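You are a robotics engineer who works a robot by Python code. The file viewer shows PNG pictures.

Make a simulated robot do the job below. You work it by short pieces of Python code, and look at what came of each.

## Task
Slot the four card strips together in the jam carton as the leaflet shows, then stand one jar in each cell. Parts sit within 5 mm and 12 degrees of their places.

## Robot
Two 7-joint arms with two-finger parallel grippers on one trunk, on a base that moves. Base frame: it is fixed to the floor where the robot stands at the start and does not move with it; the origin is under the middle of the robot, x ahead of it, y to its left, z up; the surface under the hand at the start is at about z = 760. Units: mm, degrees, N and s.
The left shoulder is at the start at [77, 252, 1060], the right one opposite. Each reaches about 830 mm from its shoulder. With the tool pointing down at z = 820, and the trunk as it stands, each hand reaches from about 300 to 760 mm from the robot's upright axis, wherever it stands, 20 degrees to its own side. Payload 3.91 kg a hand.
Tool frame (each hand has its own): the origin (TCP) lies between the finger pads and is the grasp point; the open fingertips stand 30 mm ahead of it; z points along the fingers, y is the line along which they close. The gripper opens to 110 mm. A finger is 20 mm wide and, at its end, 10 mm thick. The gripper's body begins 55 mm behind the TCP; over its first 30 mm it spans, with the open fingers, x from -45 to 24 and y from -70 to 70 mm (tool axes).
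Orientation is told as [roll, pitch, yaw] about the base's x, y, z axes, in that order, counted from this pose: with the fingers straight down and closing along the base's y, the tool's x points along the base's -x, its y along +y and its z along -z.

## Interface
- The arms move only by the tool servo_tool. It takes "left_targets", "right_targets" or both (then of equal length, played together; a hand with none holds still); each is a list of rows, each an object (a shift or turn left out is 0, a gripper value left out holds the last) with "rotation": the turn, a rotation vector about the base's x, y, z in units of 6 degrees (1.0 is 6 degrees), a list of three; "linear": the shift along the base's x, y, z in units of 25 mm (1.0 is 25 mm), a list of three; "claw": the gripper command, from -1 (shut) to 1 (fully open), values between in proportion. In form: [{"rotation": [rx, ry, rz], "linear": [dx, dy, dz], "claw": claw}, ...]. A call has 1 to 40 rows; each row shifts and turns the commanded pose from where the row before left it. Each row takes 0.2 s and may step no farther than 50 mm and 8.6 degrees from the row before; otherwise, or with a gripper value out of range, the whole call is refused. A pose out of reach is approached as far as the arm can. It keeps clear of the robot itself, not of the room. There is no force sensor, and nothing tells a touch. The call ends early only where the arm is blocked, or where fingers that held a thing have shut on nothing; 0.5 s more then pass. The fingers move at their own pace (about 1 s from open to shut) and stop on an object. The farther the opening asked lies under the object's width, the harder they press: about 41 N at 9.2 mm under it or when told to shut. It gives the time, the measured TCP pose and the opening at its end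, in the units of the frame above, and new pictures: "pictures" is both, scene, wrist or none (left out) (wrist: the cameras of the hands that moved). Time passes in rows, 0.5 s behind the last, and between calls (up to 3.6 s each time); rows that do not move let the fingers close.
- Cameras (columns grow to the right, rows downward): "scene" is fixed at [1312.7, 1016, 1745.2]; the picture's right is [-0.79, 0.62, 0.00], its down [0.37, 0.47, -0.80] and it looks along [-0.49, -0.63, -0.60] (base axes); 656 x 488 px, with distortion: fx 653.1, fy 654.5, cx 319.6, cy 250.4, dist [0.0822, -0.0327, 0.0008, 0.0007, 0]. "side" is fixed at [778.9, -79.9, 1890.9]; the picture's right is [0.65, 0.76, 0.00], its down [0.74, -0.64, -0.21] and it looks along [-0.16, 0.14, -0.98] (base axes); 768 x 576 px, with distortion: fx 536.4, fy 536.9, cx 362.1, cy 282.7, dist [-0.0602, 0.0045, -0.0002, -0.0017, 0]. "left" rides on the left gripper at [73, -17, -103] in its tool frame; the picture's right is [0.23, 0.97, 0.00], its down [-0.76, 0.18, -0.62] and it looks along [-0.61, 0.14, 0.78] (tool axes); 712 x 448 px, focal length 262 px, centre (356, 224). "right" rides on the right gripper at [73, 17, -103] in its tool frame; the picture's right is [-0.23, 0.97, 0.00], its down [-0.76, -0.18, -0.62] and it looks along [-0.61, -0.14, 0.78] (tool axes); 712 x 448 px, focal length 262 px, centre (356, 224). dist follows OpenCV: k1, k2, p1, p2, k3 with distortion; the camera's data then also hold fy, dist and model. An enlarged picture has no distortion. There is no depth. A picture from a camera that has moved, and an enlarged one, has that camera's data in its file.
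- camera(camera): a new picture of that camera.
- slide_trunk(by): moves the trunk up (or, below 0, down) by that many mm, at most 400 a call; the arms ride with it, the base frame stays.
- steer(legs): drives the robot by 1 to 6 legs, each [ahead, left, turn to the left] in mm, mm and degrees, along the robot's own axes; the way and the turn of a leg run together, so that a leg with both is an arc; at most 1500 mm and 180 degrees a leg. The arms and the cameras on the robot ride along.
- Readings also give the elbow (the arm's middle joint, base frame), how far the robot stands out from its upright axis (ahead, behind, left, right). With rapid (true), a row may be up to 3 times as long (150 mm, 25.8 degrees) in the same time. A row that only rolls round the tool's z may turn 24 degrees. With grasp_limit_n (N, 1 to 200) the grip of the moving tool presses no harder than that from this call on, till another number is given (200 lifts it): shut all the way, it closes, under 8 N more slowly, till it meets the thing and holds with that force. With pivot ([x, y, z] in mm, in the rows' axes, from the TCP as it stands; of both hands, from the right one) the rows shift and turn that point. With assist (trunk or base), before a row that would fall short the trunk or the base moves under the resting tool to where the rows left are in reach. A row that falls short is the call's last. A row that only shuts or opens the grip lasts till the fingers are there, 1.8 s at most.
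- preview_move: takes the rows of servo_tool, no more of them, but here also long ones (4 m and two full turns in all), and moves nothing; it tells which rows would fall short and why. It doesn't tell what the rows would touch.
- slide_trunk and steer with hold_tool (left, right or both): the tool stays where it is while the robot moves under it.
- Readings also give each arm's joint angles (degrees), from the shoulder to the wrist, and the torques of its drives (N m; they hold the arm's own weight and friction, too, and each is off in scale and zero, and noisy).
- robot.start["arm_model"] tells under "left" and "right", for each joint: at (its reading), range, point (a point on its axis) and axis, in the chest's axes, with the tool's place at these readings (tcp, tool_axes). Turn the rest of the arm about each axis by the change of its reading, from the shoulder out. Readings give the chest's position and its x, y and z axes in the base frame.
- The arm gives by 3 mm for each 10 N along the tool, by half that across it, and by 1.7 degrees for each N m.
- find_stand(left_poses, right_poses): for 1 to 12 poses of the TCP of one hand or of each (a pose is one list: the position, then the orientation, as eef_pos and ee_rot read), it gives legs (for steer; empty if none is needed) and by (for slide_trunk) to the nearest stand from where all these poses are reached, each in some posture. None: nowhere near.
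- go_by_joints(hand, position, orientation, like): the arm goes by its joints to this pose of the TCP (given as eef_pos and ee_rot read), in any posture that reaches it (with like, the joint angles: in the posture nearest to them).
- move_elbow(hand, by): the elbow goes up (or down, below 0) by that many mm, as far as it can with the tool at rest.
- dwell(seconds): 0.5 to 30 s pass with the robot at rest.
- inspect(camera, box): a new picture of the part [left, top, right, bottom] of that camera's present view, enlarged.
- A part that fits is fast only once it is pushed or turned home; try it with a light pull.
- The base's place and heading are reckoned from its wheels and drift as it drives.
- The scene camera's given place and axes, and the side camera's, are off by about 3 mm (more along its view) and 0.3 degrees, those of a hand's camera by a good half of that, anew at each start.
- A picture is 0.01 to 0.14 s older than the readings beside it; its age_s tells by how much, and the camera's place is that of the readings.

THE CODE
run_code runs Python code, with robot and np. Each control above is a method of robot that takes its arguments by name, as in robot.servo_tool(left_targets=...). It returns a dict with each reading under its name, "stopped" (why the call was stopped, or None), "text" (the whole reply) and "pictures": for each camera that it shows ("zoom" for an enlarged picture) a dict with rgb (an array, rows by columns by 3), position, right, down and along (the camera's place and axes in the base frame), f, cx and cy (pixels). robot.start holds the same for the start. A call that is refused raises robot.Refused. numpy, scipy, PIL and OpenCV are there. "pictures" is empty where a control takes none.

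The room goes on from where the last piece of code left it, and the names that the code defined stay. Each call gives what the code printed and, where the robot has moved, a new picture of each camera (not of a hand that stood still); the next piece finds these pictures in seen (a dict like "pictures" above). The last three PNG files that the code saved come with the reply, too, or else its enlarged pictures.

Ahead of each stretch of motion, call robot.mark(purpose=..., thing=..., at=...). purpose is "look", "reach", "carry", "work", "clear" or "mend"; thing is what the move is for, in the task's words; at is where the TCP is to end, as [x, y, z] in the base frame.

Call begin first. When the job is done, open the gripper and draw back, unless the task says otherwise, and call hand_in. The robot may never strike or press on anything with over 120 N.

Request:
begin()

```text
The code runs in /workdir/runs/start0.
t: 0.0
left_eef_pos: [530.7, 292.7, 1020.1]
left_ee_rot: [0.0, 0.0, 0.0]
left_gripper_width: 110.0
left_joint angles: [123.8, 47.3, -65.7, 94.2, 93.0, -115.2, 47.8]
left_joint torques: [16.82, -0.99, 7.44, -0.87, 0.03, 0.08, 0.05]
left_elbow: [324.8, 476.4, 1080.5]
right_eef_pos: [325.4, -166.4, 1123.3]
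right_ee_rot: [0.0, -0.1, 0.0]
right_gripper_width: 110.2
right_joint angles: [9.3, 139.5, 65.4, 121.7, -37.4, 87.4, -111.4]
right_joint torques: [9.41, 4.21, 5.37, -6.1, 0.04, 0.05, -0.09]
right_elbow: [195.2, -447.9, 1302.9]
trunk travel left (down, up): [-322.0, 192.0]
robot x, y, heading: [-0.6, 1.5, -0.1]
stands out: [584.0, 312.0, 556.0, 521.0]
chest position: [60.9, -0.4, 1069.9]
chest axes: [[0.8443, 0.0, -0.5358], [0.0, 1.0, 0.0], [0.5358, 0.0, 0.8443]]
at 0 s; pictures: scene, right, left, side
```

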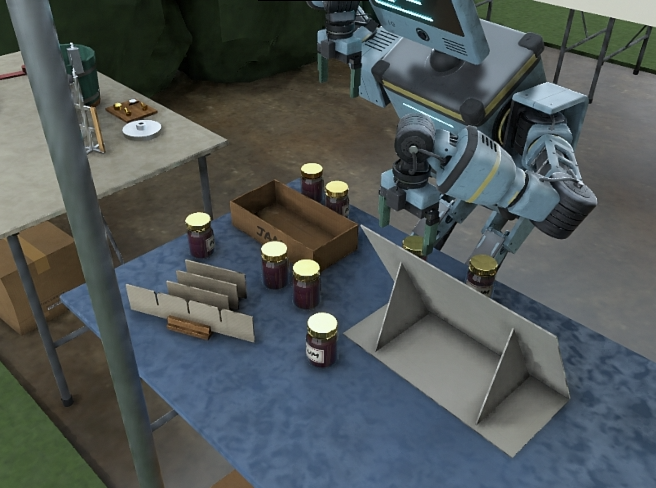

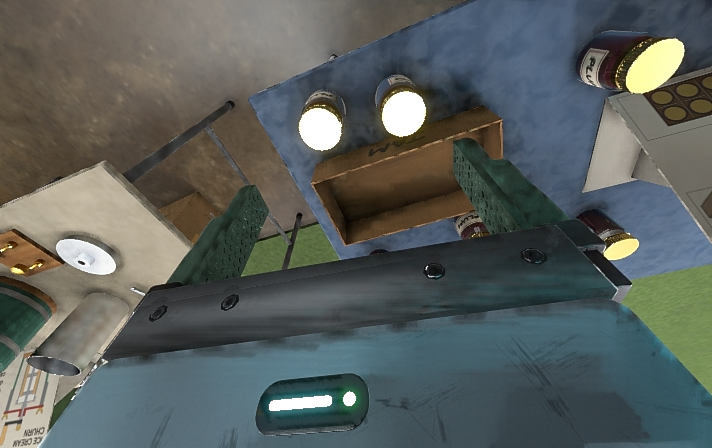

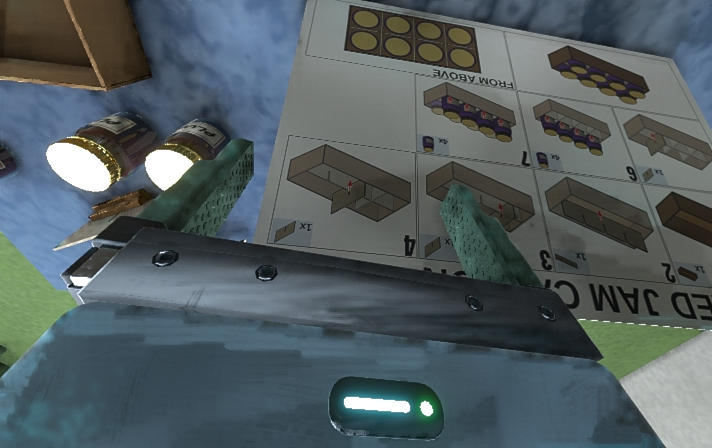

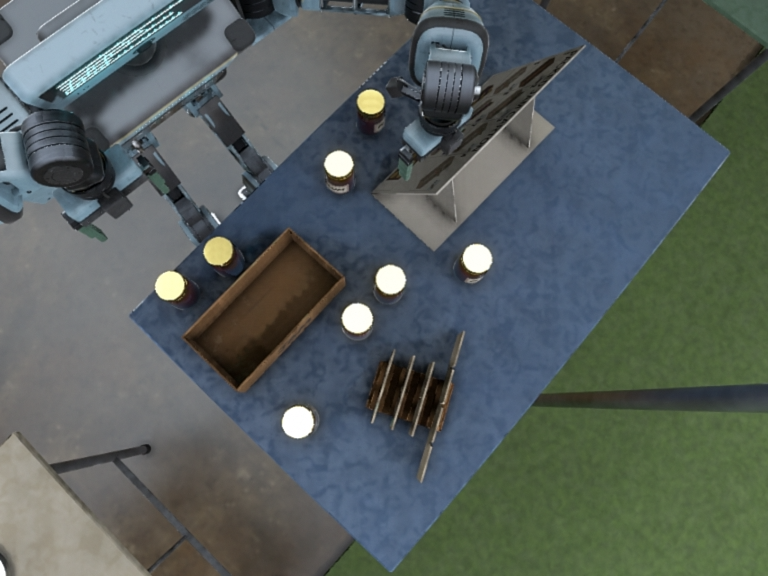

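```python
import cv2, json
from PIL import Image
print(robot.start.keys())
print(robot.start['text'])
print(json.dumps(robot.start['arm_model'],default=str))
def save(name, rgb): Image.fromarray(np.ascontiguousarray(rgb)).save(name)
r=robot.inspect(camera='left', box=[250,0,712,330]); print(r['text'], r['pictures'].keys())
z=r['pictures']['zoom']; print({k:(v if k!='rgb' else v.shape) for k,v in z.items()})
save('a.png', z['rgb'][::-1,::-1])
r=robot.inspect(camera='side', box=[340,320,500,490]); z=r['pictures']['zoom'];save('b.png', z['rgb']);print({k:(v if k!='rgb' else v.shape) for k,v in z.items()})
r=robot.inspect(camera='scene', box=[110,240,280,360]); z=r['pictures']['zoom'];save('c.png', z['rgb']);print({k:(v if k!='rgb' else v.shape) for k,v in z.items()})
```

```text
dict_keys(['stopped', 'text', 't', 'left_eef_pos', 'left_ee_rot', 'left_gripper_width', 'left_joint angles', 'left_joint torques', 'left_elbow', 'right_eef_pos', 'right_ee_rot', 'right_gripper_width', 'right_joint angles', 'right_joint torques', 'right_elbow', 'trunk travel left (down, up)', 'robot x, y, heading', 'stands out', 'chest position', 'chest axes', 'pictures', 'arm_model'])
t: 0.0
left_eef_pos: [530.7, 292.7, 1020.1]
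left_ee_rot: [0.0, 0.0, 0.0]
left_gripper_width: 110.0
left_joint angles: [123.8, 47.3, -65.7, 94.2, 93.0, -115.2, 47.8]
left_joint torques: [16.82, -0.99, 7.44, -0.87, 0.03, 0.08, 0.05]
left_elbow: [324.8, 476.4, 1080.5]
right_eef_pos: [325.4, -166.4, 1123.3]
right_ee_rot: [0.0, -0.1, 0.0]
right_gripper_width: 110.2
right_joint angles: [9.3, 139.5, 65.4, 121.7, -37.4, 87.4, -111.4]
right_joint torques: [9.41, 4.21, 5.37, -6.1, 0.04, 0.05, -0.09]
right_elbow: [195.2, -447.9, 1302.9]
trunk travel left (down, up): [-322.0, 192.0]
robot x, y, heading: [-0.6, 1.5, -0.1]
stands out: [584.0, 312.0, 556.0, 521.0]
chest position: [60.9, -0.4, 1069.9]
chest axes: [[0.8443, 0.0, -0.5358], [0.0, 1.0, 0.0], [0.5358, 0.0, 0.8443]]
{"left": {"at": [123.78, 47.34, -65.69, 94.18, 93.05, -115.17, 47.81], "range": [[-66.0, 170.0], [-23.0, 147.0], [-147.0, 147.0], [2.0, 144.0], [-164.0, 164.0], [-115.0, 115.0], [-172.0, 172.0]], "point": [[20.0, 182.0, 0.0], [20.0, 252.0, 0.0], [76.2, 325.4, 37.6], [217.3, 478.2, 146.8], [263.0, 433.0, 227.0], [322.8, 293.2, 370.2], [352.3, 293.2, 323.8]], "axis": [[0.0, -1.0, 0.0], [-0.556, 0.0, 0.8312], [-0.5633, -0.7354, -0.3768], [0.7583, -0.279, -0.5892], [-0.2863, 0.6695, -0.6854], [-0.6252, -0.6726, -0.3959], [-0.5354, 0.0006, 0.8446]], "slides": [false, false, false, false, false, false, false], "tcp": [424.5, 293.1, 209.8], "tool_axes": [[-0.8446, -0.0015, -0.5354], [-0.001, 1.0, -0.0013], [0.5354, -0.0006, -0.8446]]}, "right": {"at": [9.33, 139.51, 65.36, 121.69, -37.36, 87.4, -111.45], "range": [[-66.0, 170.0], [-23.0, 147.0], [-147.0, 147.0], [2.0, 144.0], [-164.0, 164.0], [-115.0, 115.0], [-172.0, 172.0]], "point": [[20.0, -182.0, 0.0], [20.0, -252.0, 0.0], [7.7, -316.8, 74.9], [-11.5, -447.4, 269.2], [23.1, -361.7, 314.3], [92.7, -167.6, 347.4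], [122.3, -167.6, 301.0]], "axis": [[0.0, -1.0, 0.0], [-0.9868, 0.0, -0.1621], [-0.1232, -0.6494, 0.7504], [-0.9408, 0.3171, 0.1199], [0.3334, 0.9293, 0.1589], [-0.7848, 0.3669, -0.4995], [0.5371, 0.0004, -0.8435]], "slides": [false, false, false, false, false, false, false], "tcp": [194.8, -167.5, 187.2], "tool_axes": [[-0.8435, 0.0014, -0.5371], [0.001, 1.0, 0.0011], [0.5371, 0.0004, -0.8435]]}}
1.36 times; it has an f, cx and cy of its own dict_keys(['zoom'])
{'position': array([ 458.6,  274.7, 1124.2]), 'right': array([-0.2284,  0.9736,  0.0022]), 'down': array([0.7623, 0.1775, 0.6223]), 'along': array([ 0.6055,  0.1438, -0.7827]), 'f': 356.3, 'cx': 228.7, 'cy': 304.1, 'age_s': 0.023, 'rgb': (448, 712, 3)}
{'position': array([ 778.9,  -79.9, 1890.9]), 'right': array([0.6543, 0.7563, 0.    ]), 'down': array([ 0.739 , -0.6393, -0.2126]), 'along': array([-0.1608,  0.1391, -0.9771]), 'f': 1788.0, 'cx': 187.3, 'cy': -124.4, 'age_s': 0.117, 'rgb': (576, 768, 3)}
{'position': array([1312.7, 1016. , 1745.2]), 'right': array([-0.7875,  0.6163,  0.    ]), 'down': array([ 0.3677,  0.4699, -0.8025]), 'along': array([-0.4945, -0.632 , -0.5967]), 'f': 2541.4, 'cx': 809.7, 'cy': 52.4, 'age_s': 0.059, 'rgb': (489, 656, 3)}
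at 0 s; pictures: a.png, b.png, c.png
```

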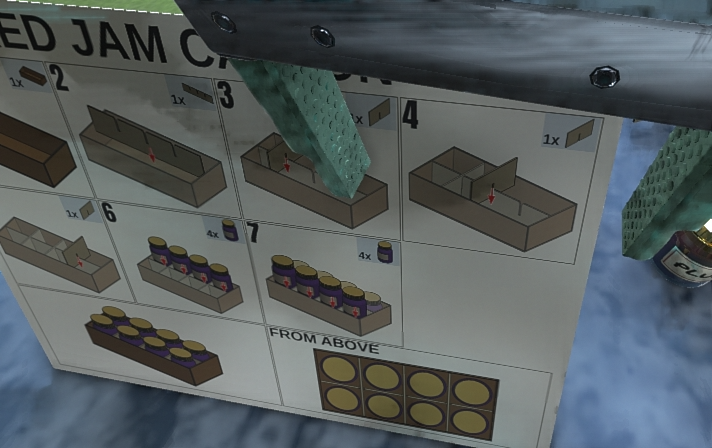

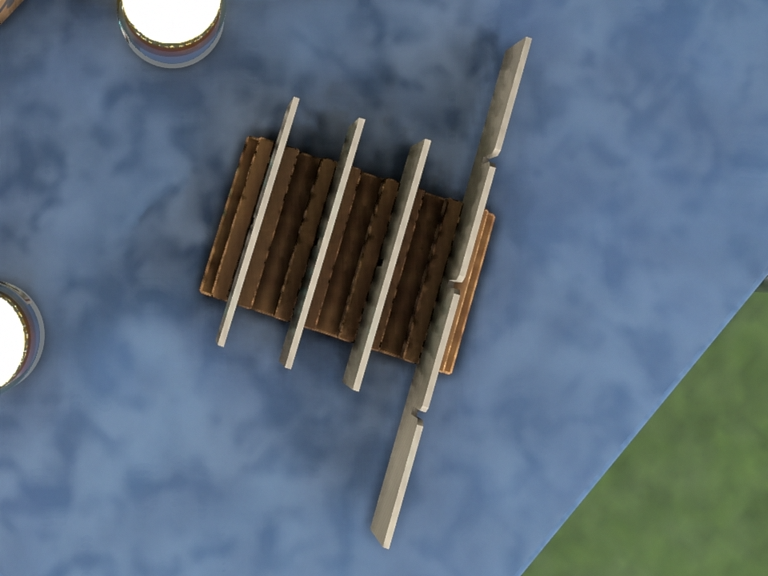

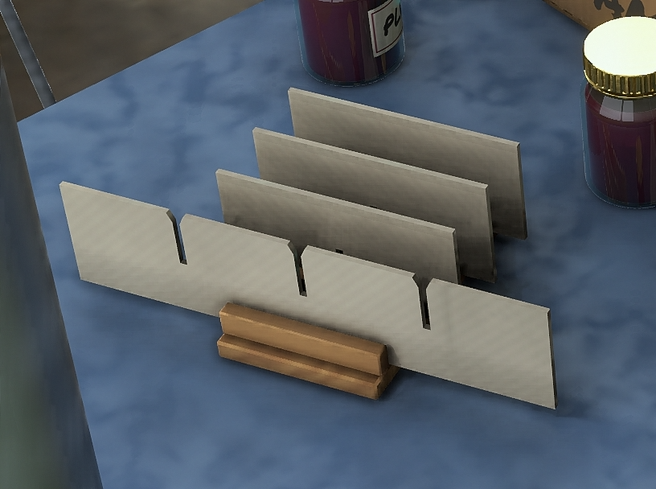

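```python
def zoom(cam, box, name=None, flip=False):
    r=robot.inspect(camera=cam, box=box); z=r['pictures']['zoom']
    if name: save(name, z['rgb'][::-1,::-1] if flip else z['rgb'])
    return z
zoom('left',[520,150,712,300],'a.png',True)
zoom('left',[270,130,550,275],'b.png',True)
zoom('left',[410,60,712,185],'c.png',True)
```

```text
at 0 s; pictures: a.png, b.png, c.png
```

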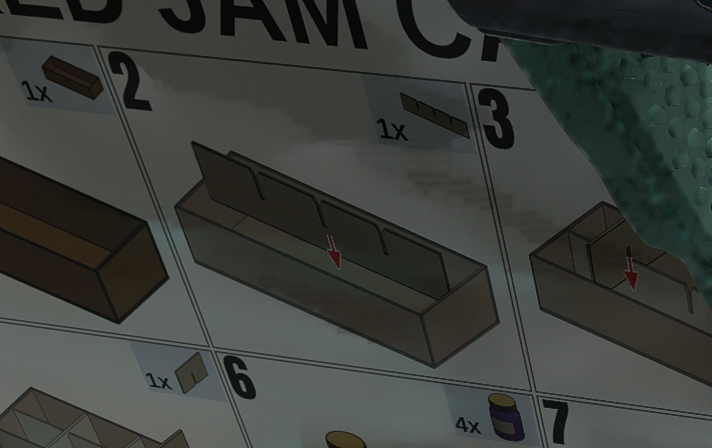

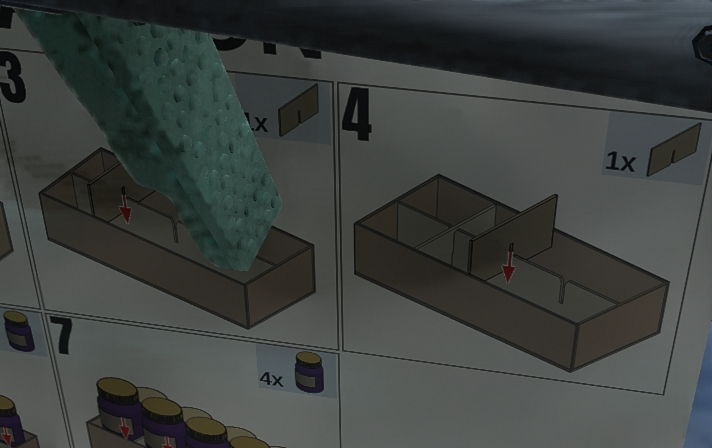

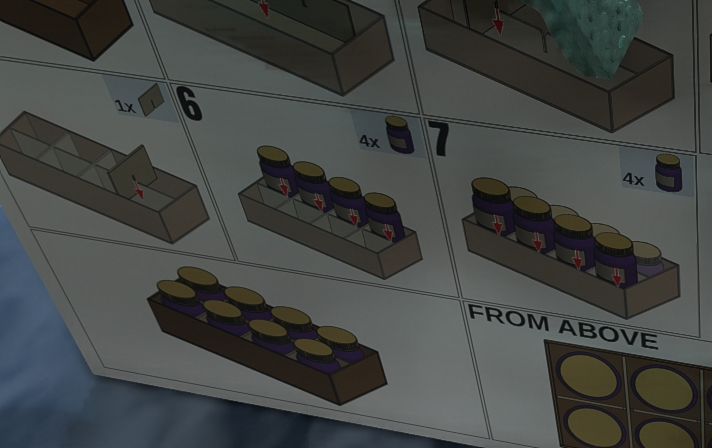

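```python
Z={}
Z['side_c']=zoom('side',[170,220,360,400],'a.png')
Z['scene_c']=zoom('scene',[220,160,370,280],'b.png')
Z['right_c']=zoom('right',[290,80,520,255],'c.png')
for k,z in Z.items(): print({k:(v if k!='rgb' else v.shape) for k,v in z.items()})
```

```text
{'position': array([ 778.9,  -79.9, 1890.9]), 'right': array([0.6543, 0.7563, 0.    ]), 'down': array([ 0.739 , -0.6393, -0.2126]), 'along': array([-0.1608,  0.1391, -0.9771]), 'f': 1702.6, 'cx': 694.7, 'cy': 200.2, 'age_s': 0.117, 'rgb': (576, 768, 3)}
{'position': array([1312.7, 1016. , 1745.2]), 'right': array([-0.7875,  0.6163,  0.    ]), 'down': array([ 0.3677,  0.4699, -0.8025]), 'along': array([-0.4945, -0.632 , -0.5967]), 'f': 2668.5, 'cx': 428.2, 'cy': 368.1, 'age_s': 0.059, 'rgb': (489, 656, 3)}
{'position': array([ 252.5, -150.8, 1228.3]), 'right': array([2.289e-01, 9.734e-01, 4.000e-04]), 'down': array([ 0.761 , -0.1792,  0.6235]), 'along': array([ 0.607 , -0.1423, -0.7819]), 'f': 671.9, 'cx': 230.6, 'cy': 368.6, 'age_s': 0.028, 'rgb': (448, 712, 3)}
at 0 s; pictures: a.png, b.png, c.png
```

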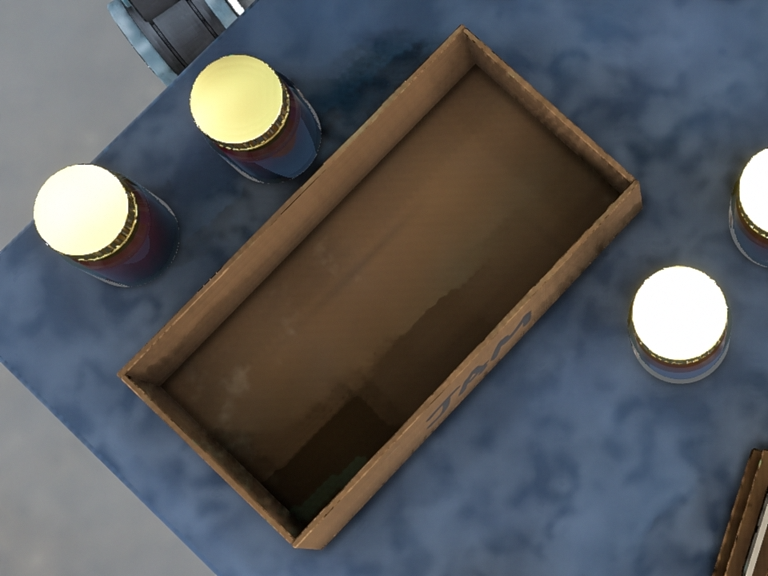

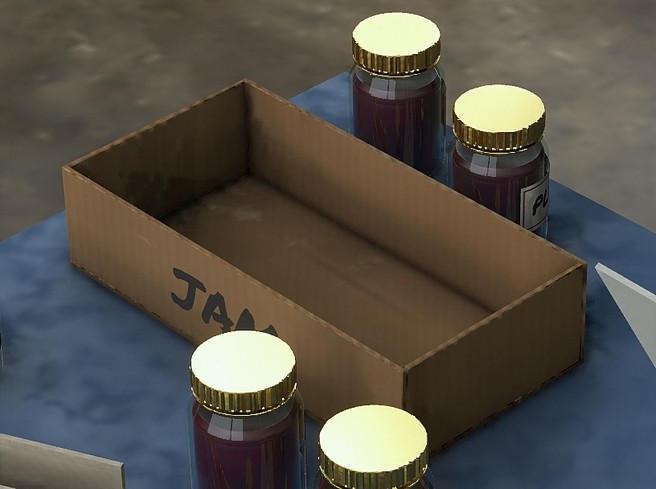

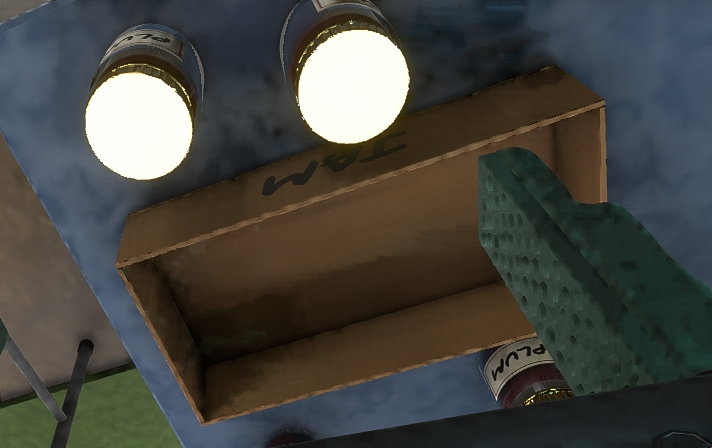

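```python
def ray(z,u,v):
    d=np.array(z['along'])+np.array(z['right'])*(u-z['cx'])/z['f']+np.array(z['down'])*(v-z['cy'])/z['f']
    return np.array(z['position'],float), d/np.linalg.norm(d)
def tri(obs):
    A=np.zeros((3,3));b=np.zeros(3);rs=[ray(*o) for o in obs]
    for p,d in rs:
        M=np.eye(3)-np.outer(d,d);A+=M;b+=M@p
    x=np.linalg.solve(A,b)
    return x,[float(np.linalg.norm(np.cross(x-p,d))) for p,d in rs]
def onz(z,u,v,h):
    p,d=ray(z,u,v);return p+d*(h-p[2])/d[2]
def proj(z,P):
    q=np.atleast_2d(P)-np.array(z['position'])
    w=q@np.array(z['along'])
    return np.stack([z['cx']+z['f']*(q@np.array(z['right']))/w, z['cy']+z['f']*(q@np.array(z['down']))/w],-1)
np.set_printoptions(precision=1,suppress=True,linewidth=160)
Z['side_r']=zoom('side',[340,320,500,490]); Z['scene_r']=zoom('scene',[110,240,280,360])
S,C,R=Z['side_c'],Z['scene_c'],Z['right_c']
for n,o in dict(A=[(S,118,375),(C,245,79),(R,116,265)],B=[(S,463,25),(C,587,263),(R,605,101)],C=[(S,639,183),(C,405,372)],D=[(S,294,547),(C,62,167),(R,202,425)],
  Db=[(S,321,549),(C,71,264)],Bb=[(C,583,360),(R,555,65)]).items():
    x,e=tri(o);print(n,x,np.array(e))
S,C=Z['side_r'],Z['scene_r']
for n,o in dict(L0=[(S,386,548),(C,61,182)],L1=[(S,528,38),(C,550,308)],L1b=[(S,506,46),(C,556,408)],L0b=[(S,371,528),(C,80,278)],
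  s1a=[(S,357,390),(C,217,170)],s1b=[(S,427,140),(C,455,229)],s2a=[(S,289,368),(C,253,128)],s2b=[(S,362,119),(C,487,184)],s3a=[(S,221,346),(C,290,88)],s3b=[(S,296,98),(C,519,142)]).items():
    x,e=tri(o);print(n,x,np.array(e))
```

```text
A [ 455.2 -275.3  835.9] [2.4 2.1 1.6]
B [418.4  30.4 835.8] [2.4 1.7 1.8]
C [574.1  50.5 838.6] [0.1 0.1]
D [ 609.5 -257.   835.7] [2.3 2.  1.3]
Db [ 611.4 -254.8  764.3] [1.5 1.5]
Bb [416.8  27.8 762.2] [0.7 0.7]
L0 [967.7 -97.5 845.4] [1.2 1.2]
L1 [811.7 156.1 845.7] [0.4 0.4]
L1b [810.9 157.3 774.1] [2.9 2.9]
L0b [967.7 -98.4 773.8] [2.5 2.5]
s1a [894.7 -53.3 845.8] [1.2 1.2]
s1b [817.   71.1 845.4] [0.6 0.6]
s2a [860.8 -74.4 846. ] [1.4 1.4]
s2b [783.4  50.5 846.6] [0.7 0.7]
s3a [826.2 -95.3 845.8] [0.9 0.9]
s3b [749.1  29.7 846.3] [0.6 0.6]
at 0 s; pictures: 011_zoom.png, 012_zoom.png
```

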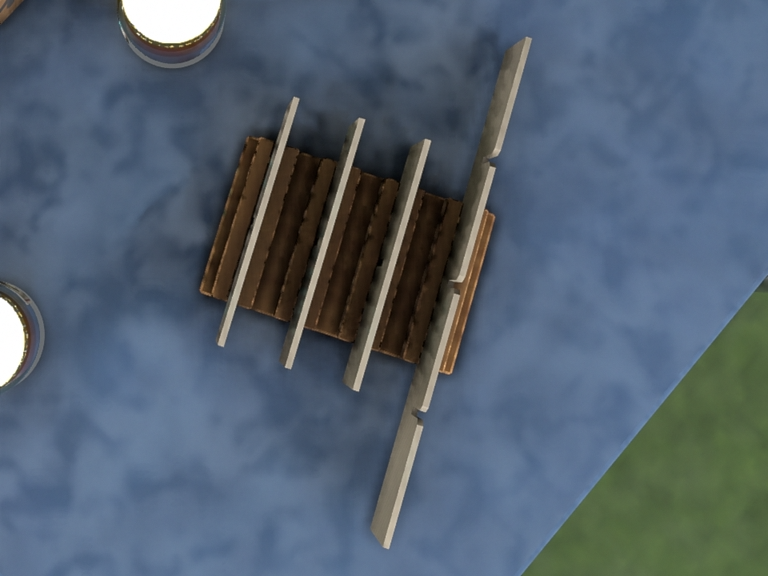

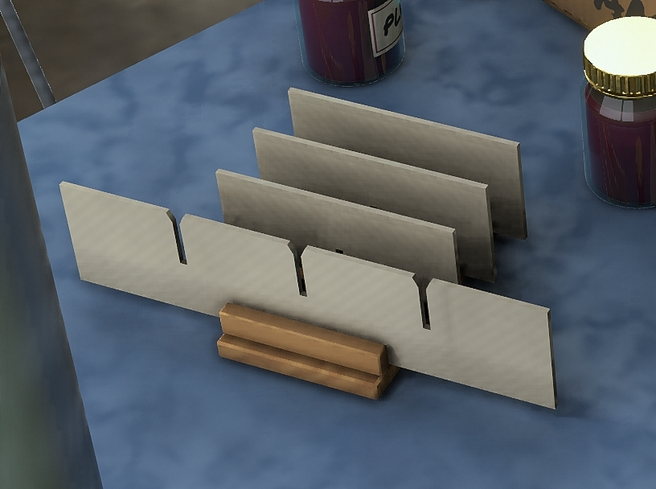

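```python
Z['scene_all']=zoom('scene',[100,100,560,440],'a.png')
Z['side_all']=zoom('side',[120,60,560,490],'b.png')
Z['scene_j']=zoom('scene',[285,305,360,372],'c.png')
for hand in ['left','right']:
  for yaw in [-58.5,121.5]:
    for P in [[890,29,830],[856,9,830],[788,-33,830]]:
        r=robot.find_stand(**{hand+'_poses':[P+[0,0,yaw]]})
        print(hand,yaw,P,r['text'])
```

```text
left -58.5 [890, 29, 830] legs: [[150.0, 0.0, 0.0], [0.0, 0.0, -60.0]]
by: 100.0
left -58.5 [856, 9, 830] legs: [[75.0, 0.0, 0.0], [0.0, 0.0, -60.0]]
by: -100.0
left -58.5 [788, -33, 830] legs: [[150.0, 0.0, 0.0], [0.0, 0.0, -30.0]]
by: 0.0
left 121.5 [890, 29, 830] legs: [[150.0, 0.0, 0.0], [0.0, 0.0, -60.0]]
by: 100.0
left 121.5 [856, 9, 830] legs: [[75.0, 0.0, 0.0], [0.0, 0.0, -60.0]]
by: -100.0
left 121.5 [788, -33, 830] legs: [[150.0, 0.0, 0.0], [0.0, 0.0, -30.0]]
by: 0.0
right -58.5 [890, 29, 830] legs: [[225.0, 150.0, 0.0], [0.0, 0.0, 30.0]]
by: 100.0
right -58.5 [856, 9, 830] legs: [[225.0, 75.0, 0.0], [0.0, 0.0, 15.0]]
by: 0.0
right -58.5 [788, -33, 830] legs: [[225.0, 75.0, 0.0]]
by: 0.0
right 121.5 [890, 29, 830] legs: [[225.0, 150.0, 0.0], [0.0, 0.0, 30.0]]
by: 100.0
right 121.5 [856, 9, 830] legs: [[225.0, 75.0, 0.0], [0.0, 0.0, 15.0]]
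by: 0.0
right 121.5 [788, -33, 830] legs: [[225.0, 75.0, 0.0]]
by: 0.0
at 0 s; pictures: scene, side, a.png, b.png, c.png
```

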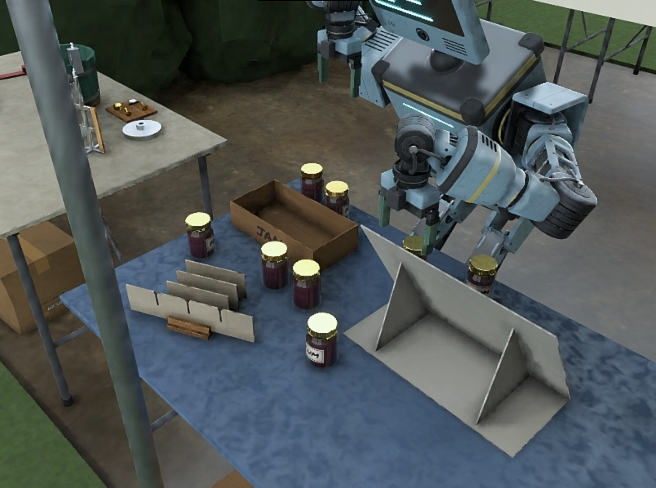

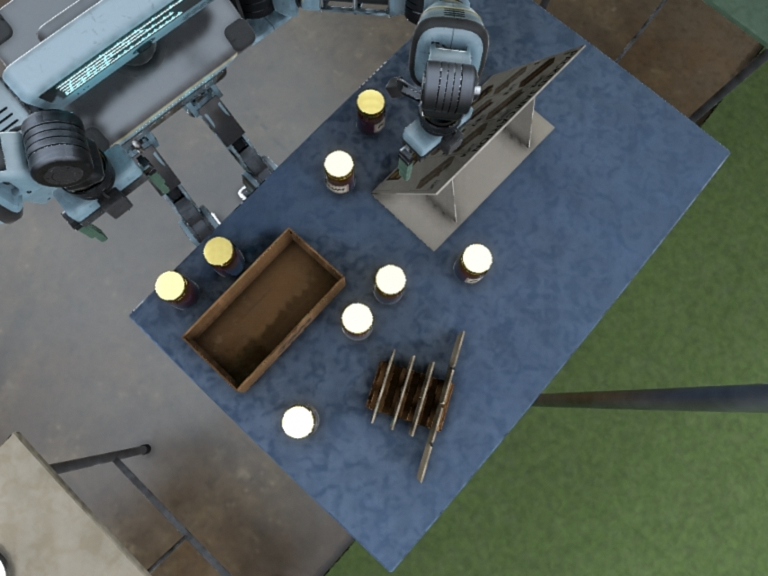

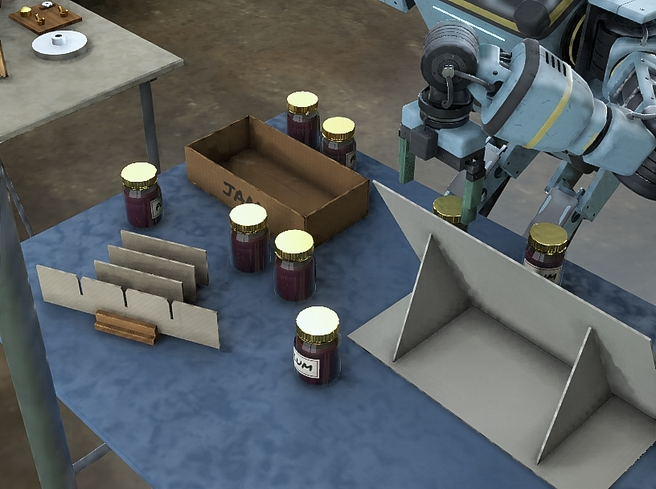

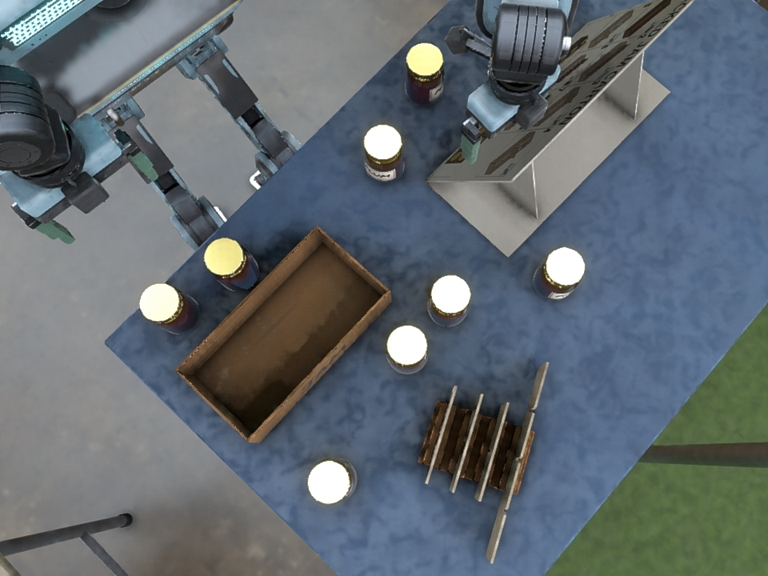

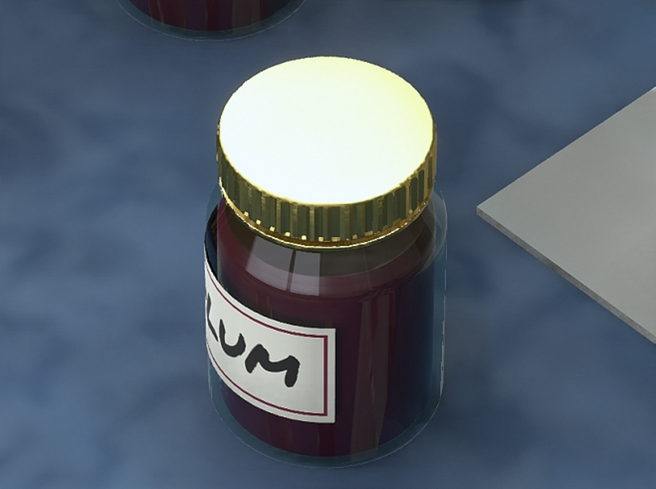

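```python
S,C=Z['side_all'],Z['scene_all']
J0={}
for n,o in dict(j1=[(S,161,302),(C,302,99)],j2=[(S,224,257),(C,339,125)],j3=[(S,329,482),(C,140,171)],j4=[(S,407,346),(C,248,213)],j5=[(S,451,295),(C,294,240)],j6=[(S,565,266),(C,317,319)],j7=[(S,383,141),(C,449,205)],j8=[(S,425,59),(C,549,234)],
  leaf_top=[(S,512,181),(C,373,181)],leaf_b=[(S,508,256),(C,349,337)],tabl=[(S,105,342),(C,283,110)]).items():
    x,e=tri(o);print(n,x,np.array(e)); J0[n]=x
print(onz(S,105,342,760),onz(S,448,0,760),onz(S,428,181,760),onz(S,669,94,760))
print(onz(S,692,0,J0['leaf_top'][2]))
for h in [0,100,200,300,400,500,600]: print(h,onz(S,215,215,h),onz(S,275,160,h))
z1=zoom('side',[110,60,310,260],'a.png')
z2=zoom('scene',[380,150,580,310],'b.png')
z3=zoom('right',[200,0,500,180],'c.png')
```

```text
j1 [ 370.1 -222.1  865.4] [1.4 1.4]
j2 [ 374.4 -108.3  863.6] [0.2 0.2]
j3 [ 733.  -197.4  864.7] [0.3 0.3]
j4 [658.4  12.2 864.9] [0.2 0.2]
j5 [643.1 112.  864.9] [0. 0.]
j6 [722.7 271.1 864.4] [1. 1.]
j7 [391.5 193.4 866.1] [2.9 2.9]
j8 [323.7 339.  862.6] [0.4 0.4]
leaf_top [ 603.8  241.7 1027.4] [1.2 1.2]
leaf_b [642.4 246.1 763.6] [0.6 0.6]
tabl [ 327.1 -342.4  771.3] [2. 2.]
[ 320.6 -344.3  760. ] [216.1 490.  760. ] [454.4 233.9 760. ] [608.9 660.1 760. ]
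[ 569.8  610.2 1027.4]
0 [-79.9 -76.3   0. ] [-99.1 154.9   0. ]
100 [-34.5 -76.5 100. ] [-52.7 142.5 100. ]
200 [ 11.  -76.7 200. ] [ -6.2 130.  200. ]
300 [ 56.4 -76.9 300. ] [ 40.2 117.6 300. ]
400 [101.8 -77.1 400. ] [ 86.6 105.2 400. ]
500 [147.2 -77.3 500. ] [133.1  92.8 500. ]
600 [192.6 -77.4 600. ] [179.5  80.4 600. ]
at 0 s; pictures: a.png, b.png, c.png
```

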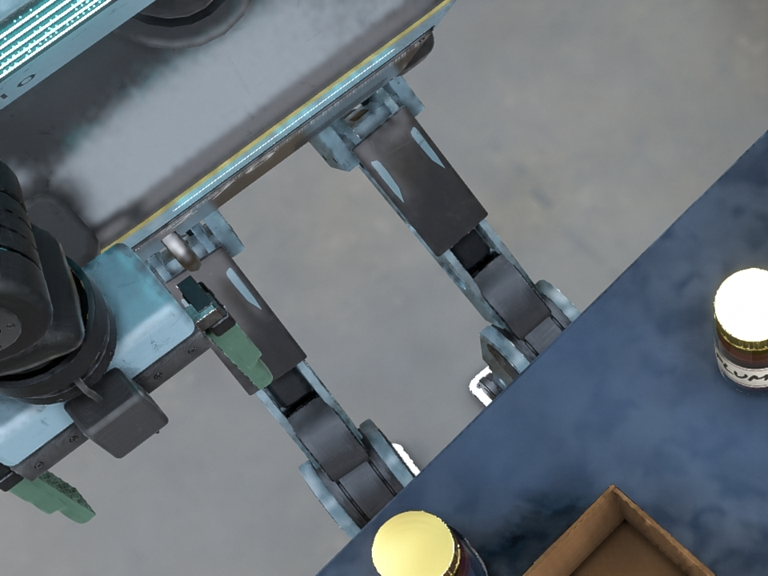

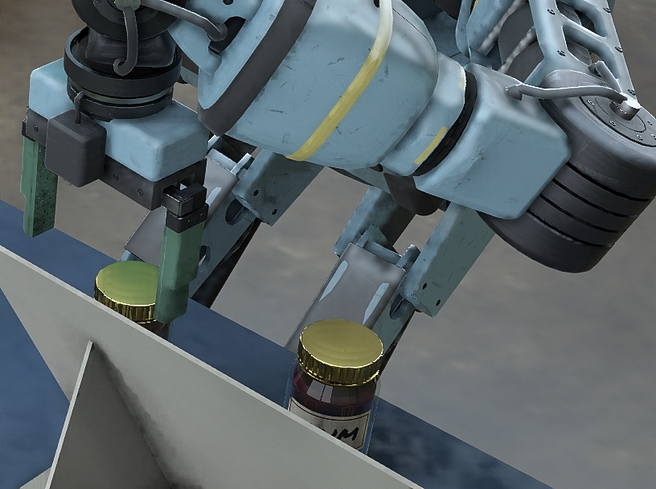

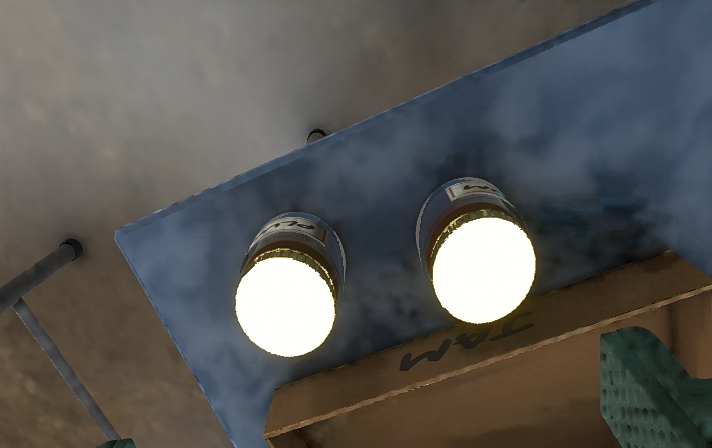

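```python
print('left leg plate top', tri([(z1,380,130),(z2,373,262)]))
print('right leg plate top', tri([(z1,200,265),(z2,218,165)]))
z4=zoom('side',[0,0,300,225],'a.png')
z5=zoom('scene',[300,0,620,240],'b.png')
RP=[[890,29,835,0,0,-58.5],[890,29,960,0,0,-58.5],[514,-113,835,0,0,-83],[505,-38,835,0,0,7],[523,-188,835,0,0,7],[370,-222,875,0,0,-38],[374,-108,875,0,0,-38],[733,-197,875,0,0,-38],[723,271,875,0,0,52],[374,-108,1000,0,0,-38]]
LP=[[391,193,875,0,0,-38],[324,339,875,0,0,-38],[464,-6,875,0,0,-38],[473,-80,875,0,0,-38]]
print(robot.find_stand(right_poses=RP,left_poses=LP)['text'])
print(robot.find_stand(right_poses=RP)['text'])
print(robot.find_stand(right_poses=RP[:5])['text'])
```

```text
left leg plate top (array([-46. , 104.6, 643.5]), [2.9318506219105793, 2.9318506219105953])
right leg plate top (array([-42.8, -96.9, 651. ]), [0.48574409548035496, 0.4857440954805877])
legs: None
by: None
legs: [[150.0, 225.0, 0.0], [0.0, 0.0, 60.0]]
by: 100.0
legs: [[150.0, 225.0, 0.0], [0.0, 0.0, 60.0]]
by: 100.0
at 0 s; pictures: scene, side, a.png, b.png
```

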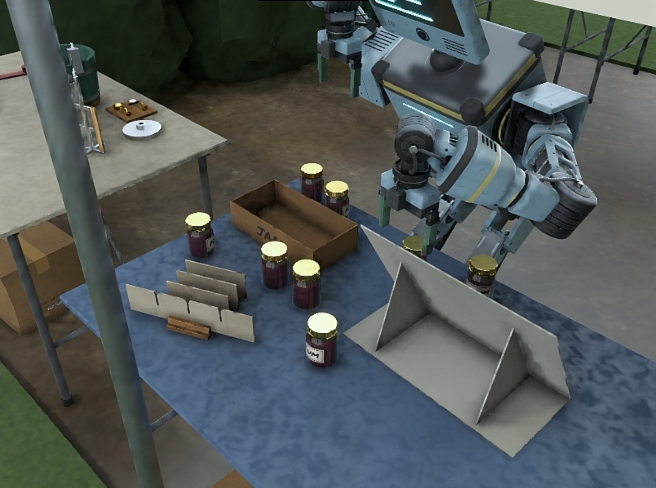

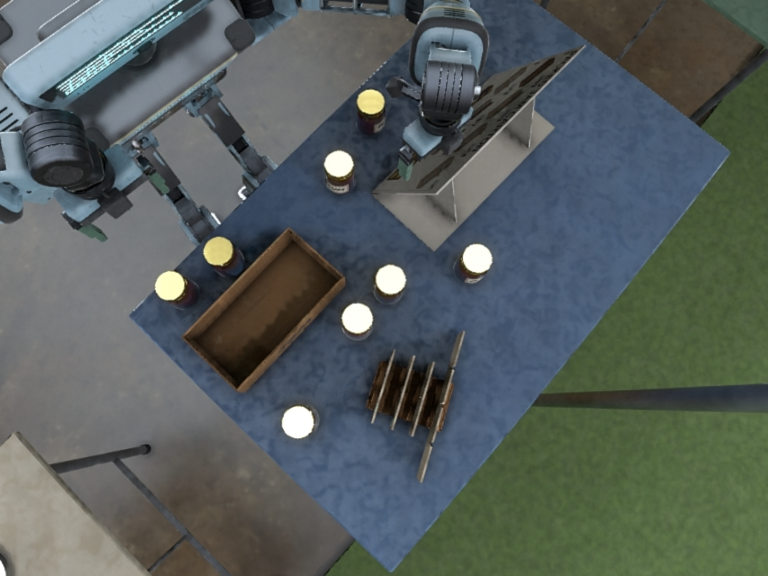

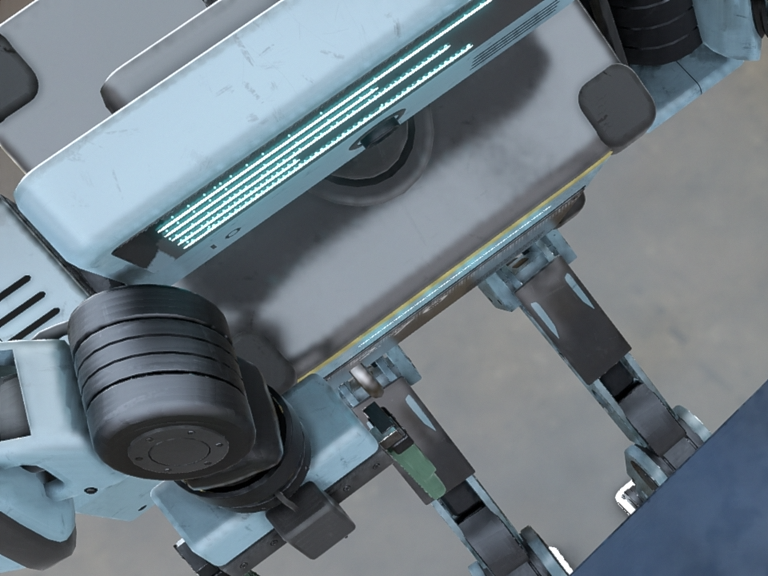

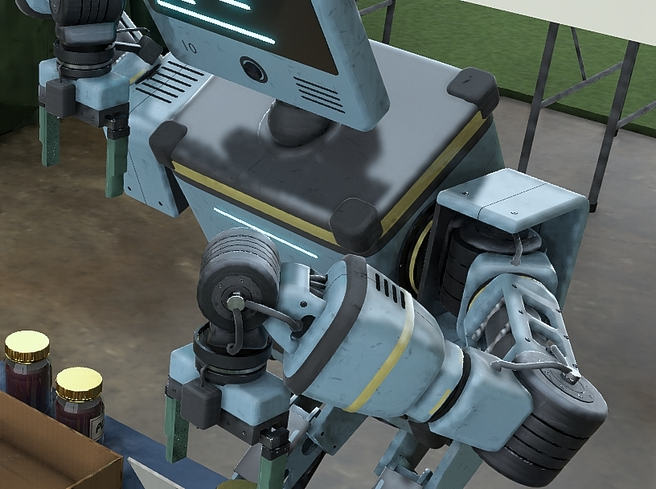

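```python
print('chest corner', tri([(z4,618,105),(z5,353,217)]))
print('head lens', tri([(z4,380,130),(z5,253,70)]))
print('chest light L', tri([(z4,548,208),(z5,317,257)]))
print('chest light R', tri([(z4,360,343),(z5,215,209)]))
for h in [760,800,850,900]: print(h,onz(z4,584,200,h))
from scipy.spatial.transform import Rotation as Rot
from scipy.optimize import least_squares
AM=robot.start['arm_model']
R0=np.diag([-1.,1,-1])
def Rtool(rpy): return Rot.from_euler('xyz',rpy,degrees=True).as_matrix()@R0
def Rz(a): return Rot.from_euler('z',a,degrees=True).as_matrix()
def fk(hand,q):
    m=AM[hand];Rm=np.eye(3);t=np.zeros(3);pts=[]
    for i in range(7):
        p=np.array(m['point'][i]);a=np.array(m['axis'][i]);a=a/np.linalg.norm(a)
        pts.append(Rm@p+t)
        Ri=Rot.from_rotvec(a*np.radians(q[i]-m['at'][i])).as_matrix()
        t=t+Rm@(p-Ri@p);Rm=Rm@Ri
    return Rm@np.array(m['tcp'])+t, Rm@np.array(m['tool_axes']).T, np.array(pts)
st=robot.start
Cp=np.array(st['chest position']);CR=np.array(st['chest axes']).T
for h in ['left','right']:
    p,Rm,pts=fk(h,st[h+'_joint angles']);print(CR@p+Cp);print(np.round(CR@Rm,3));print(pts@CR.T+Cp)
    print(np.linalg.norm(pts[3]-pts[1]),np.linalg.norm(pts[5]-pts[3]))
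```

```text
chest corner (array([ 207.8,  150.1, 1128.3]), [0.6034752476288522, 0.6034752476290564])
head lens (array([ 228.2,    2.5, 1253.6]), [0.8623206892872625, 0.862320689287323])
chest light L (array([ 179.7,   84.2, 1046.7]), [0.06238035735581511, 0.06238035735579755])
chest light R (array([ 181.5,  -82.1, 1049.4]), [1.6903559164408297, 1.69035591644089])
760 [ -7.7 171.7 760. ]
800 [ 20.1 162.8 800. ]
850 [ 54.9 151.7 850. ]
900 [ 89.7 140.6 900. ]
[ 531.7  292.5 1019.7]
[[-1. -0.  0.]
 [-0.  1.  0.]
 [-0.  0. -1.]]
[[  77.8  181.6 1059.2]
 [  77.8  251.6 1059.2]
 [ 145.4  325.  1060.8]
 [ 323.2  477.6 1077.5]
 [ 404.7  432.3 1120.7]
 [ 531.7  292.4 1209.6]
 [ 531.8  292.4 1154.6]]
334.1316654710608 308.6467369180375
[ 325.7 -167.9 1123.6]
[[-1.  0.  0.]
 [ 0.  1.  0.]
 [-0.  0. -1.]]
[[  77.8 -182.4 1059.2]
 [  77.8 -252.4 1059.2]
 [ 107.6 -317.2 1129. ]
 [ 195.5 -447.8 1303.3]
 [ 248.9 -362.1 1322.8]
 [ 325.3 -168.  1313.5]
 [ 325.4 -168.  1258.5]]
334.1287930843421 308.643676454235
at 0 s; pictures: none, as the robot has not moved
```

```python
def fk_axes(hand,q):
    m=AM[hand];Rm=np.eye(3);ax=[]
    for i in range(7):
        a=np.array(m['axis'][i]);a=a/np.linalg.norm(a);ax.append(Rm@a)
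        Rm=Rm@Rot.from_rotvec(a*np.radians(q[i]-m['at'][i])).as_matrix()
    return np.array(ax)
for h in ['left','right']:
    p,Rm,pts=fk(h,np.zeros(7));print(p);print(np.round(Rm,2).tolist());print(pts);print(np.round(fk_axes(h,np.zeros(7)),2).tolist())
r=robot.preview_move(right_targets=[dict(linear=[(514-325)/25,(-113+166)/25,(900-1123)/25],rotation=[0,0,-83/6])]);print(r['text'])
r=robot.preview_move(right_targets=[dict(linear=[(250-325)/25,(-200+166)/25,(875-1123)/25],rotation=[0,0,-40/6])]);print(r['text'])
r=robot.preview_move(right_targets=[dict(linear=[(690-325)/25,(-250+166)/25,(835-1123)/25],rotation=[0,0,-80/6])]);print(r['text'])
```

```text
[  20.   252.  -829.9]
[[-1.0, -0.0, 0.0], [-0.0, 1.0, -0.0], [-0.0, -0.0, -1.0]]
[[  20.   182.     0. ]
 [  20.   252.     0. ]
 [  20.   252.   -99.8]
 [  50.   252.  -332.8]
 [  20.   252.  -431.1]
 [  20.   252.  -640. ]
 [  20.1  252.  -695. ]]
[[0.0, -1.0, 0.0], [1.0, 0.0, -0.0], [0.0, 0.0, 1.0], [-0.0, -1.0, 0.0], [0.0, 0.0, 1.0], [-0.0, -1.0, 0.0], [-0.0, 0.0, 1.0]]
[  20.  -251.9 -829.9]
[[-1.0, -0.0, -0.0], [-0.0, 1.0, -0.0], [0.0, -0.0, -1.0]]
[[  20.  -182.     0. ]
 [  20.  -252.     0. ]
 [  20.  -252.   -99.8]
 [  50.  -251.9 -332.8]
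 [  19.9 -252.  -431.1]
 [  20.  -252.  -640. ]
 [  20.  -252.  -695. ]]
[[0.0, -1.0, 0.0], [-1.0, 0.0, 0.0], [0.0, 0.0, -1.0], [0.0, -1.0, -0.0], [0.0, -0.0, -1.0], [0.0, -1.0, 0.0], [-0.0, -0.0, -1.0]]
right hand would fall short: row 1 (row 1: joint 2 at its end (1 is at the shoulder); short by 50.0 mm and 13.0 degrees; another posture of the arm reaches the last pose; with assist the robot looks for a place from which the rows are in reach)
right hand would fall short: row 1 (row 1: the arm would meet the robot's body; short by 162.0 mm and 25.0 degrees; the last pose is in reach with the trunk moved by 150.0 mm; with assist the robot looks for a place from which the rows are in reach)
right hand would fall short: row 1 (row 1: joint 2 at its end (1 is at the shoulder); short by 81.0 mm and 14.0 degrees; another posture of the arm reaches the last pose; with assist the robot looks for a place from which the rows are in reach)
at 0 s; pictures: scene, side
```

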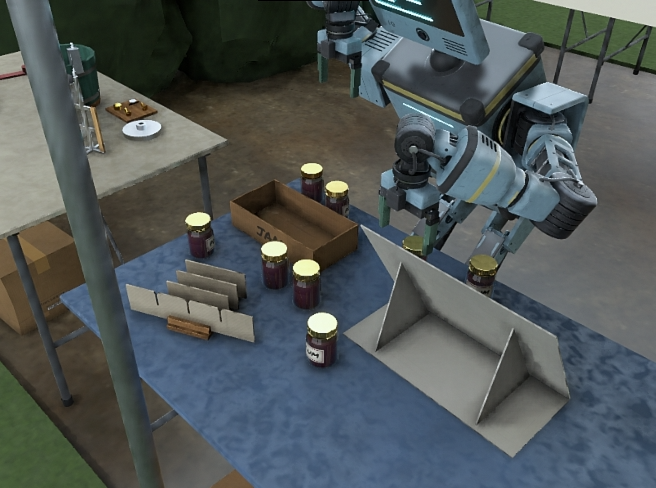

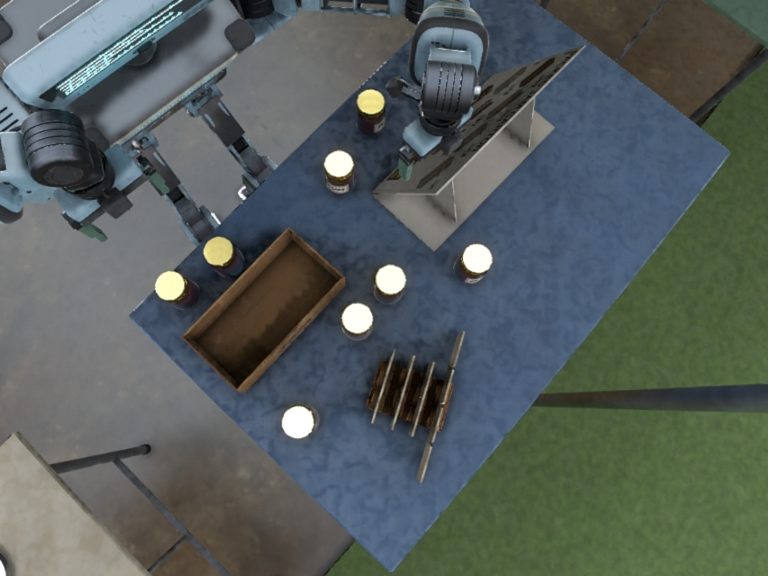

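```python
print(r.keys())
Z['sc_slot']=zoom('scene',[140,265,249,346],'a.png')
Z['si_A']=zoom('side',[165,305,293,401],'b.png')
Z['si_B']=zoom('side',[250,215,378,311],'c.png')
for k in ['sc_slot','si_A','si_B']: print(Z[k]['f'])
```

```text
dict_keys(['stopped', 'text', 'right hand would fall short', 'pictures'])
3957.1
3175.4
3213.4
at 0 s; pictures: a.png, b.png, c.png
```

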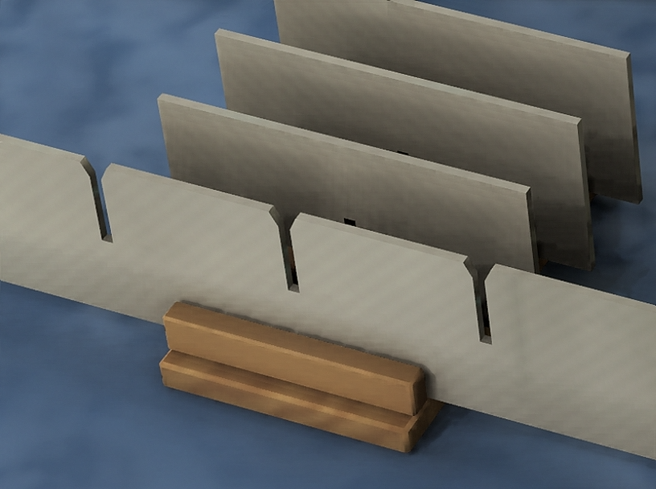

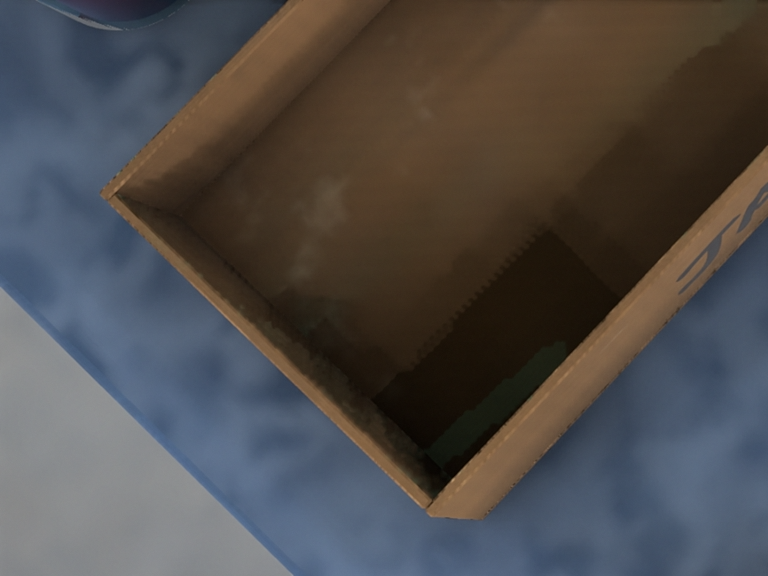

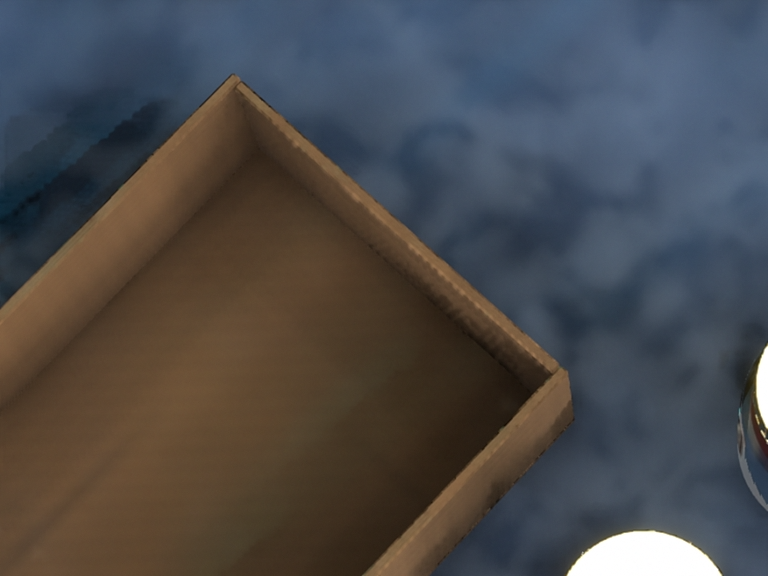

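```python
RAW={'scene':dict(W=656,H=488,fx=653.1,fy=654.5,cx=319.6,cy=250.4,d=[0.0822,-0.0327,0.0008,0.0007,0]),
     'side':dict(W=768,H=576,fx=536.4,fy=536.9,cx=362.1,cy=282.7,d=[-0.0602,0.0045,-0.0002,-0.0017,0]),
     'left':dict(W=712,H=448,fx=262,fy=262,cx=356,cy=224,d=[0]*5),'right':dict(W=712,H=448,fx=262,fy=262,cx=356,cy=224,d=[0]*5)}
CAM={k:robot.start['pictures'][k] for k in RAW}
def rawpix(cam,P,c=None):
    c=c or CAM[cam];k=RAW[cam];q=np.array(P,float)-c['position']
    X=np.array([[q@c['right'],q@c['down'],q@c['along']]])
    uv,_=cv2.projectPoints(X,np.zeros(3),np.zeros(3),np.array([[k['fx'],0,k['cx']],[0,k['fy'],k['cy']],[0,0,1.]]),np.array(k['d'],float))
    return uv.ravel()
def zat(cam,P,mag=6,c=None):
    k=RAW[cam];u,v=rawpix(cam,P,c);w=k['W']/mag;h=k['H']/mag
    l=min(max(u-w/2,0),k['W']-w);t=min(max(v-h/2,0),k['H']-h)
    z=zoom(cam,[int(round(l)),int(round(t)),int(round(l+w)),int(round(t+h))]);z['cam']=cam;return z
def patch(z,uv,half=32,s=4,label='',gain=None,marks=[]):
    u0,v0=int(round(uv[0]))-half,int(round(uv[1]))-half
    im=cv2.copyMakeBorder(z['rgb'],400,400,400,400,cv2.BORDER_CONSTANT)[v0+400:v0+400+2*half,u0+400:u0+400+2*half].astype(float)
    lo,hi=np.percentile(im,0.5),np.percentile(im,99.7);im=np.clip((im-lo)/(hi-lo+1e-6)*255,0,255).astype(np.uint8)
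    im=cv2.resize(im,None,fx=s,fy=s,interpolation=cv2.INTER_CUBIC)
    cv2.putText(im,label,(3,12),cv2.FONT_HERSHEY_SIMPLEX,0.45,(255,255,0),1)
    for m in marks:
        cv2.drawMarker(im,(int(round((m[0]-u0+0.5)*s-0.5)),int(round((m[1]-v0+0.5)*s-0.5))),(255,0,0),cv2.MARKER_CROSS,9,1)
    return im,(u0,v0)
class Mosaic:
    def __init__(s,items,name,cols=4,half=32,sc=4):
        s.items=items;s.cols=cols;s.sz=2*half*sc;s.sc=sc;s.org=[]
        rows=(len(items)+cols-1)//cols;M=np.zeros((rows*s.sz,cols*s.sz,3),np.uint8)
        for i,it in enumerate(items):
            im,o=patch(it[1],it[2],half,sc,it[0],marks=it[3] if len(it)>3 else []);s.org.append(o)
            M[i//cols*s.sz:(i//cols+1)*s.sz,i%cols*s.sz:(i%cols+1)*s.sz]=im
        save(name,M)
    def __call__(s,x,y):
        i=int(y//s.sz)*s.cols+int(x//s.sz);o=s.org[i]
        return s.items[i][1],o[0]+(x%s.sz+0.5)/s.sc-0.5,o[1]+(y%s.sz+0.5)/s.sc-0.5
PT=dict(A=[455.2,-275.3,835.9],B=[418.4,30.4,835.8],C=[574.1,50.5,838.6],D=[609.5,-257,835.7],
 L0=[967.7,-97.5,845.4],L1=[811.7,156.1,845.7],s1a=[894.7,-53.3,845.8],s1b=[817,71.1,845.4],s2a=[860.8,-74.4,846],s2b=[783.4,50.5,846.6],s3a=[826.2,-95.3,845.8],s3b=[749.1,29.7,846.3])
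ZP={}
for cam in ['side','scene']:
    for n,P in PT.items(): ZP[cam,n]=zat(cam,P)
for n in 'ABD': ZP['right',n]=zat('right',PT[n])
ZP['left','C']=zat('left',PT['C'])
def it(cam,n): return (cam+' '+n,ZP[cam,n],proj(ZP[cam,n],PT[n])[0])
M1=Mosaic([it(c,n) for c in ['side','scene'] for n in 'ABCD']+[it('right','A'),it('right','B'),it('left','C'),it('right','D')],'a.png')
M2=Mosaic([it('side',n) for n in list(PT)[4:]],'b.png')
M3=Mosaic([it('scene',n) for n in list(PT)[4:]],'c.png')
```

```text
at 0 s; pictures: a.png, b.png, c.png
```

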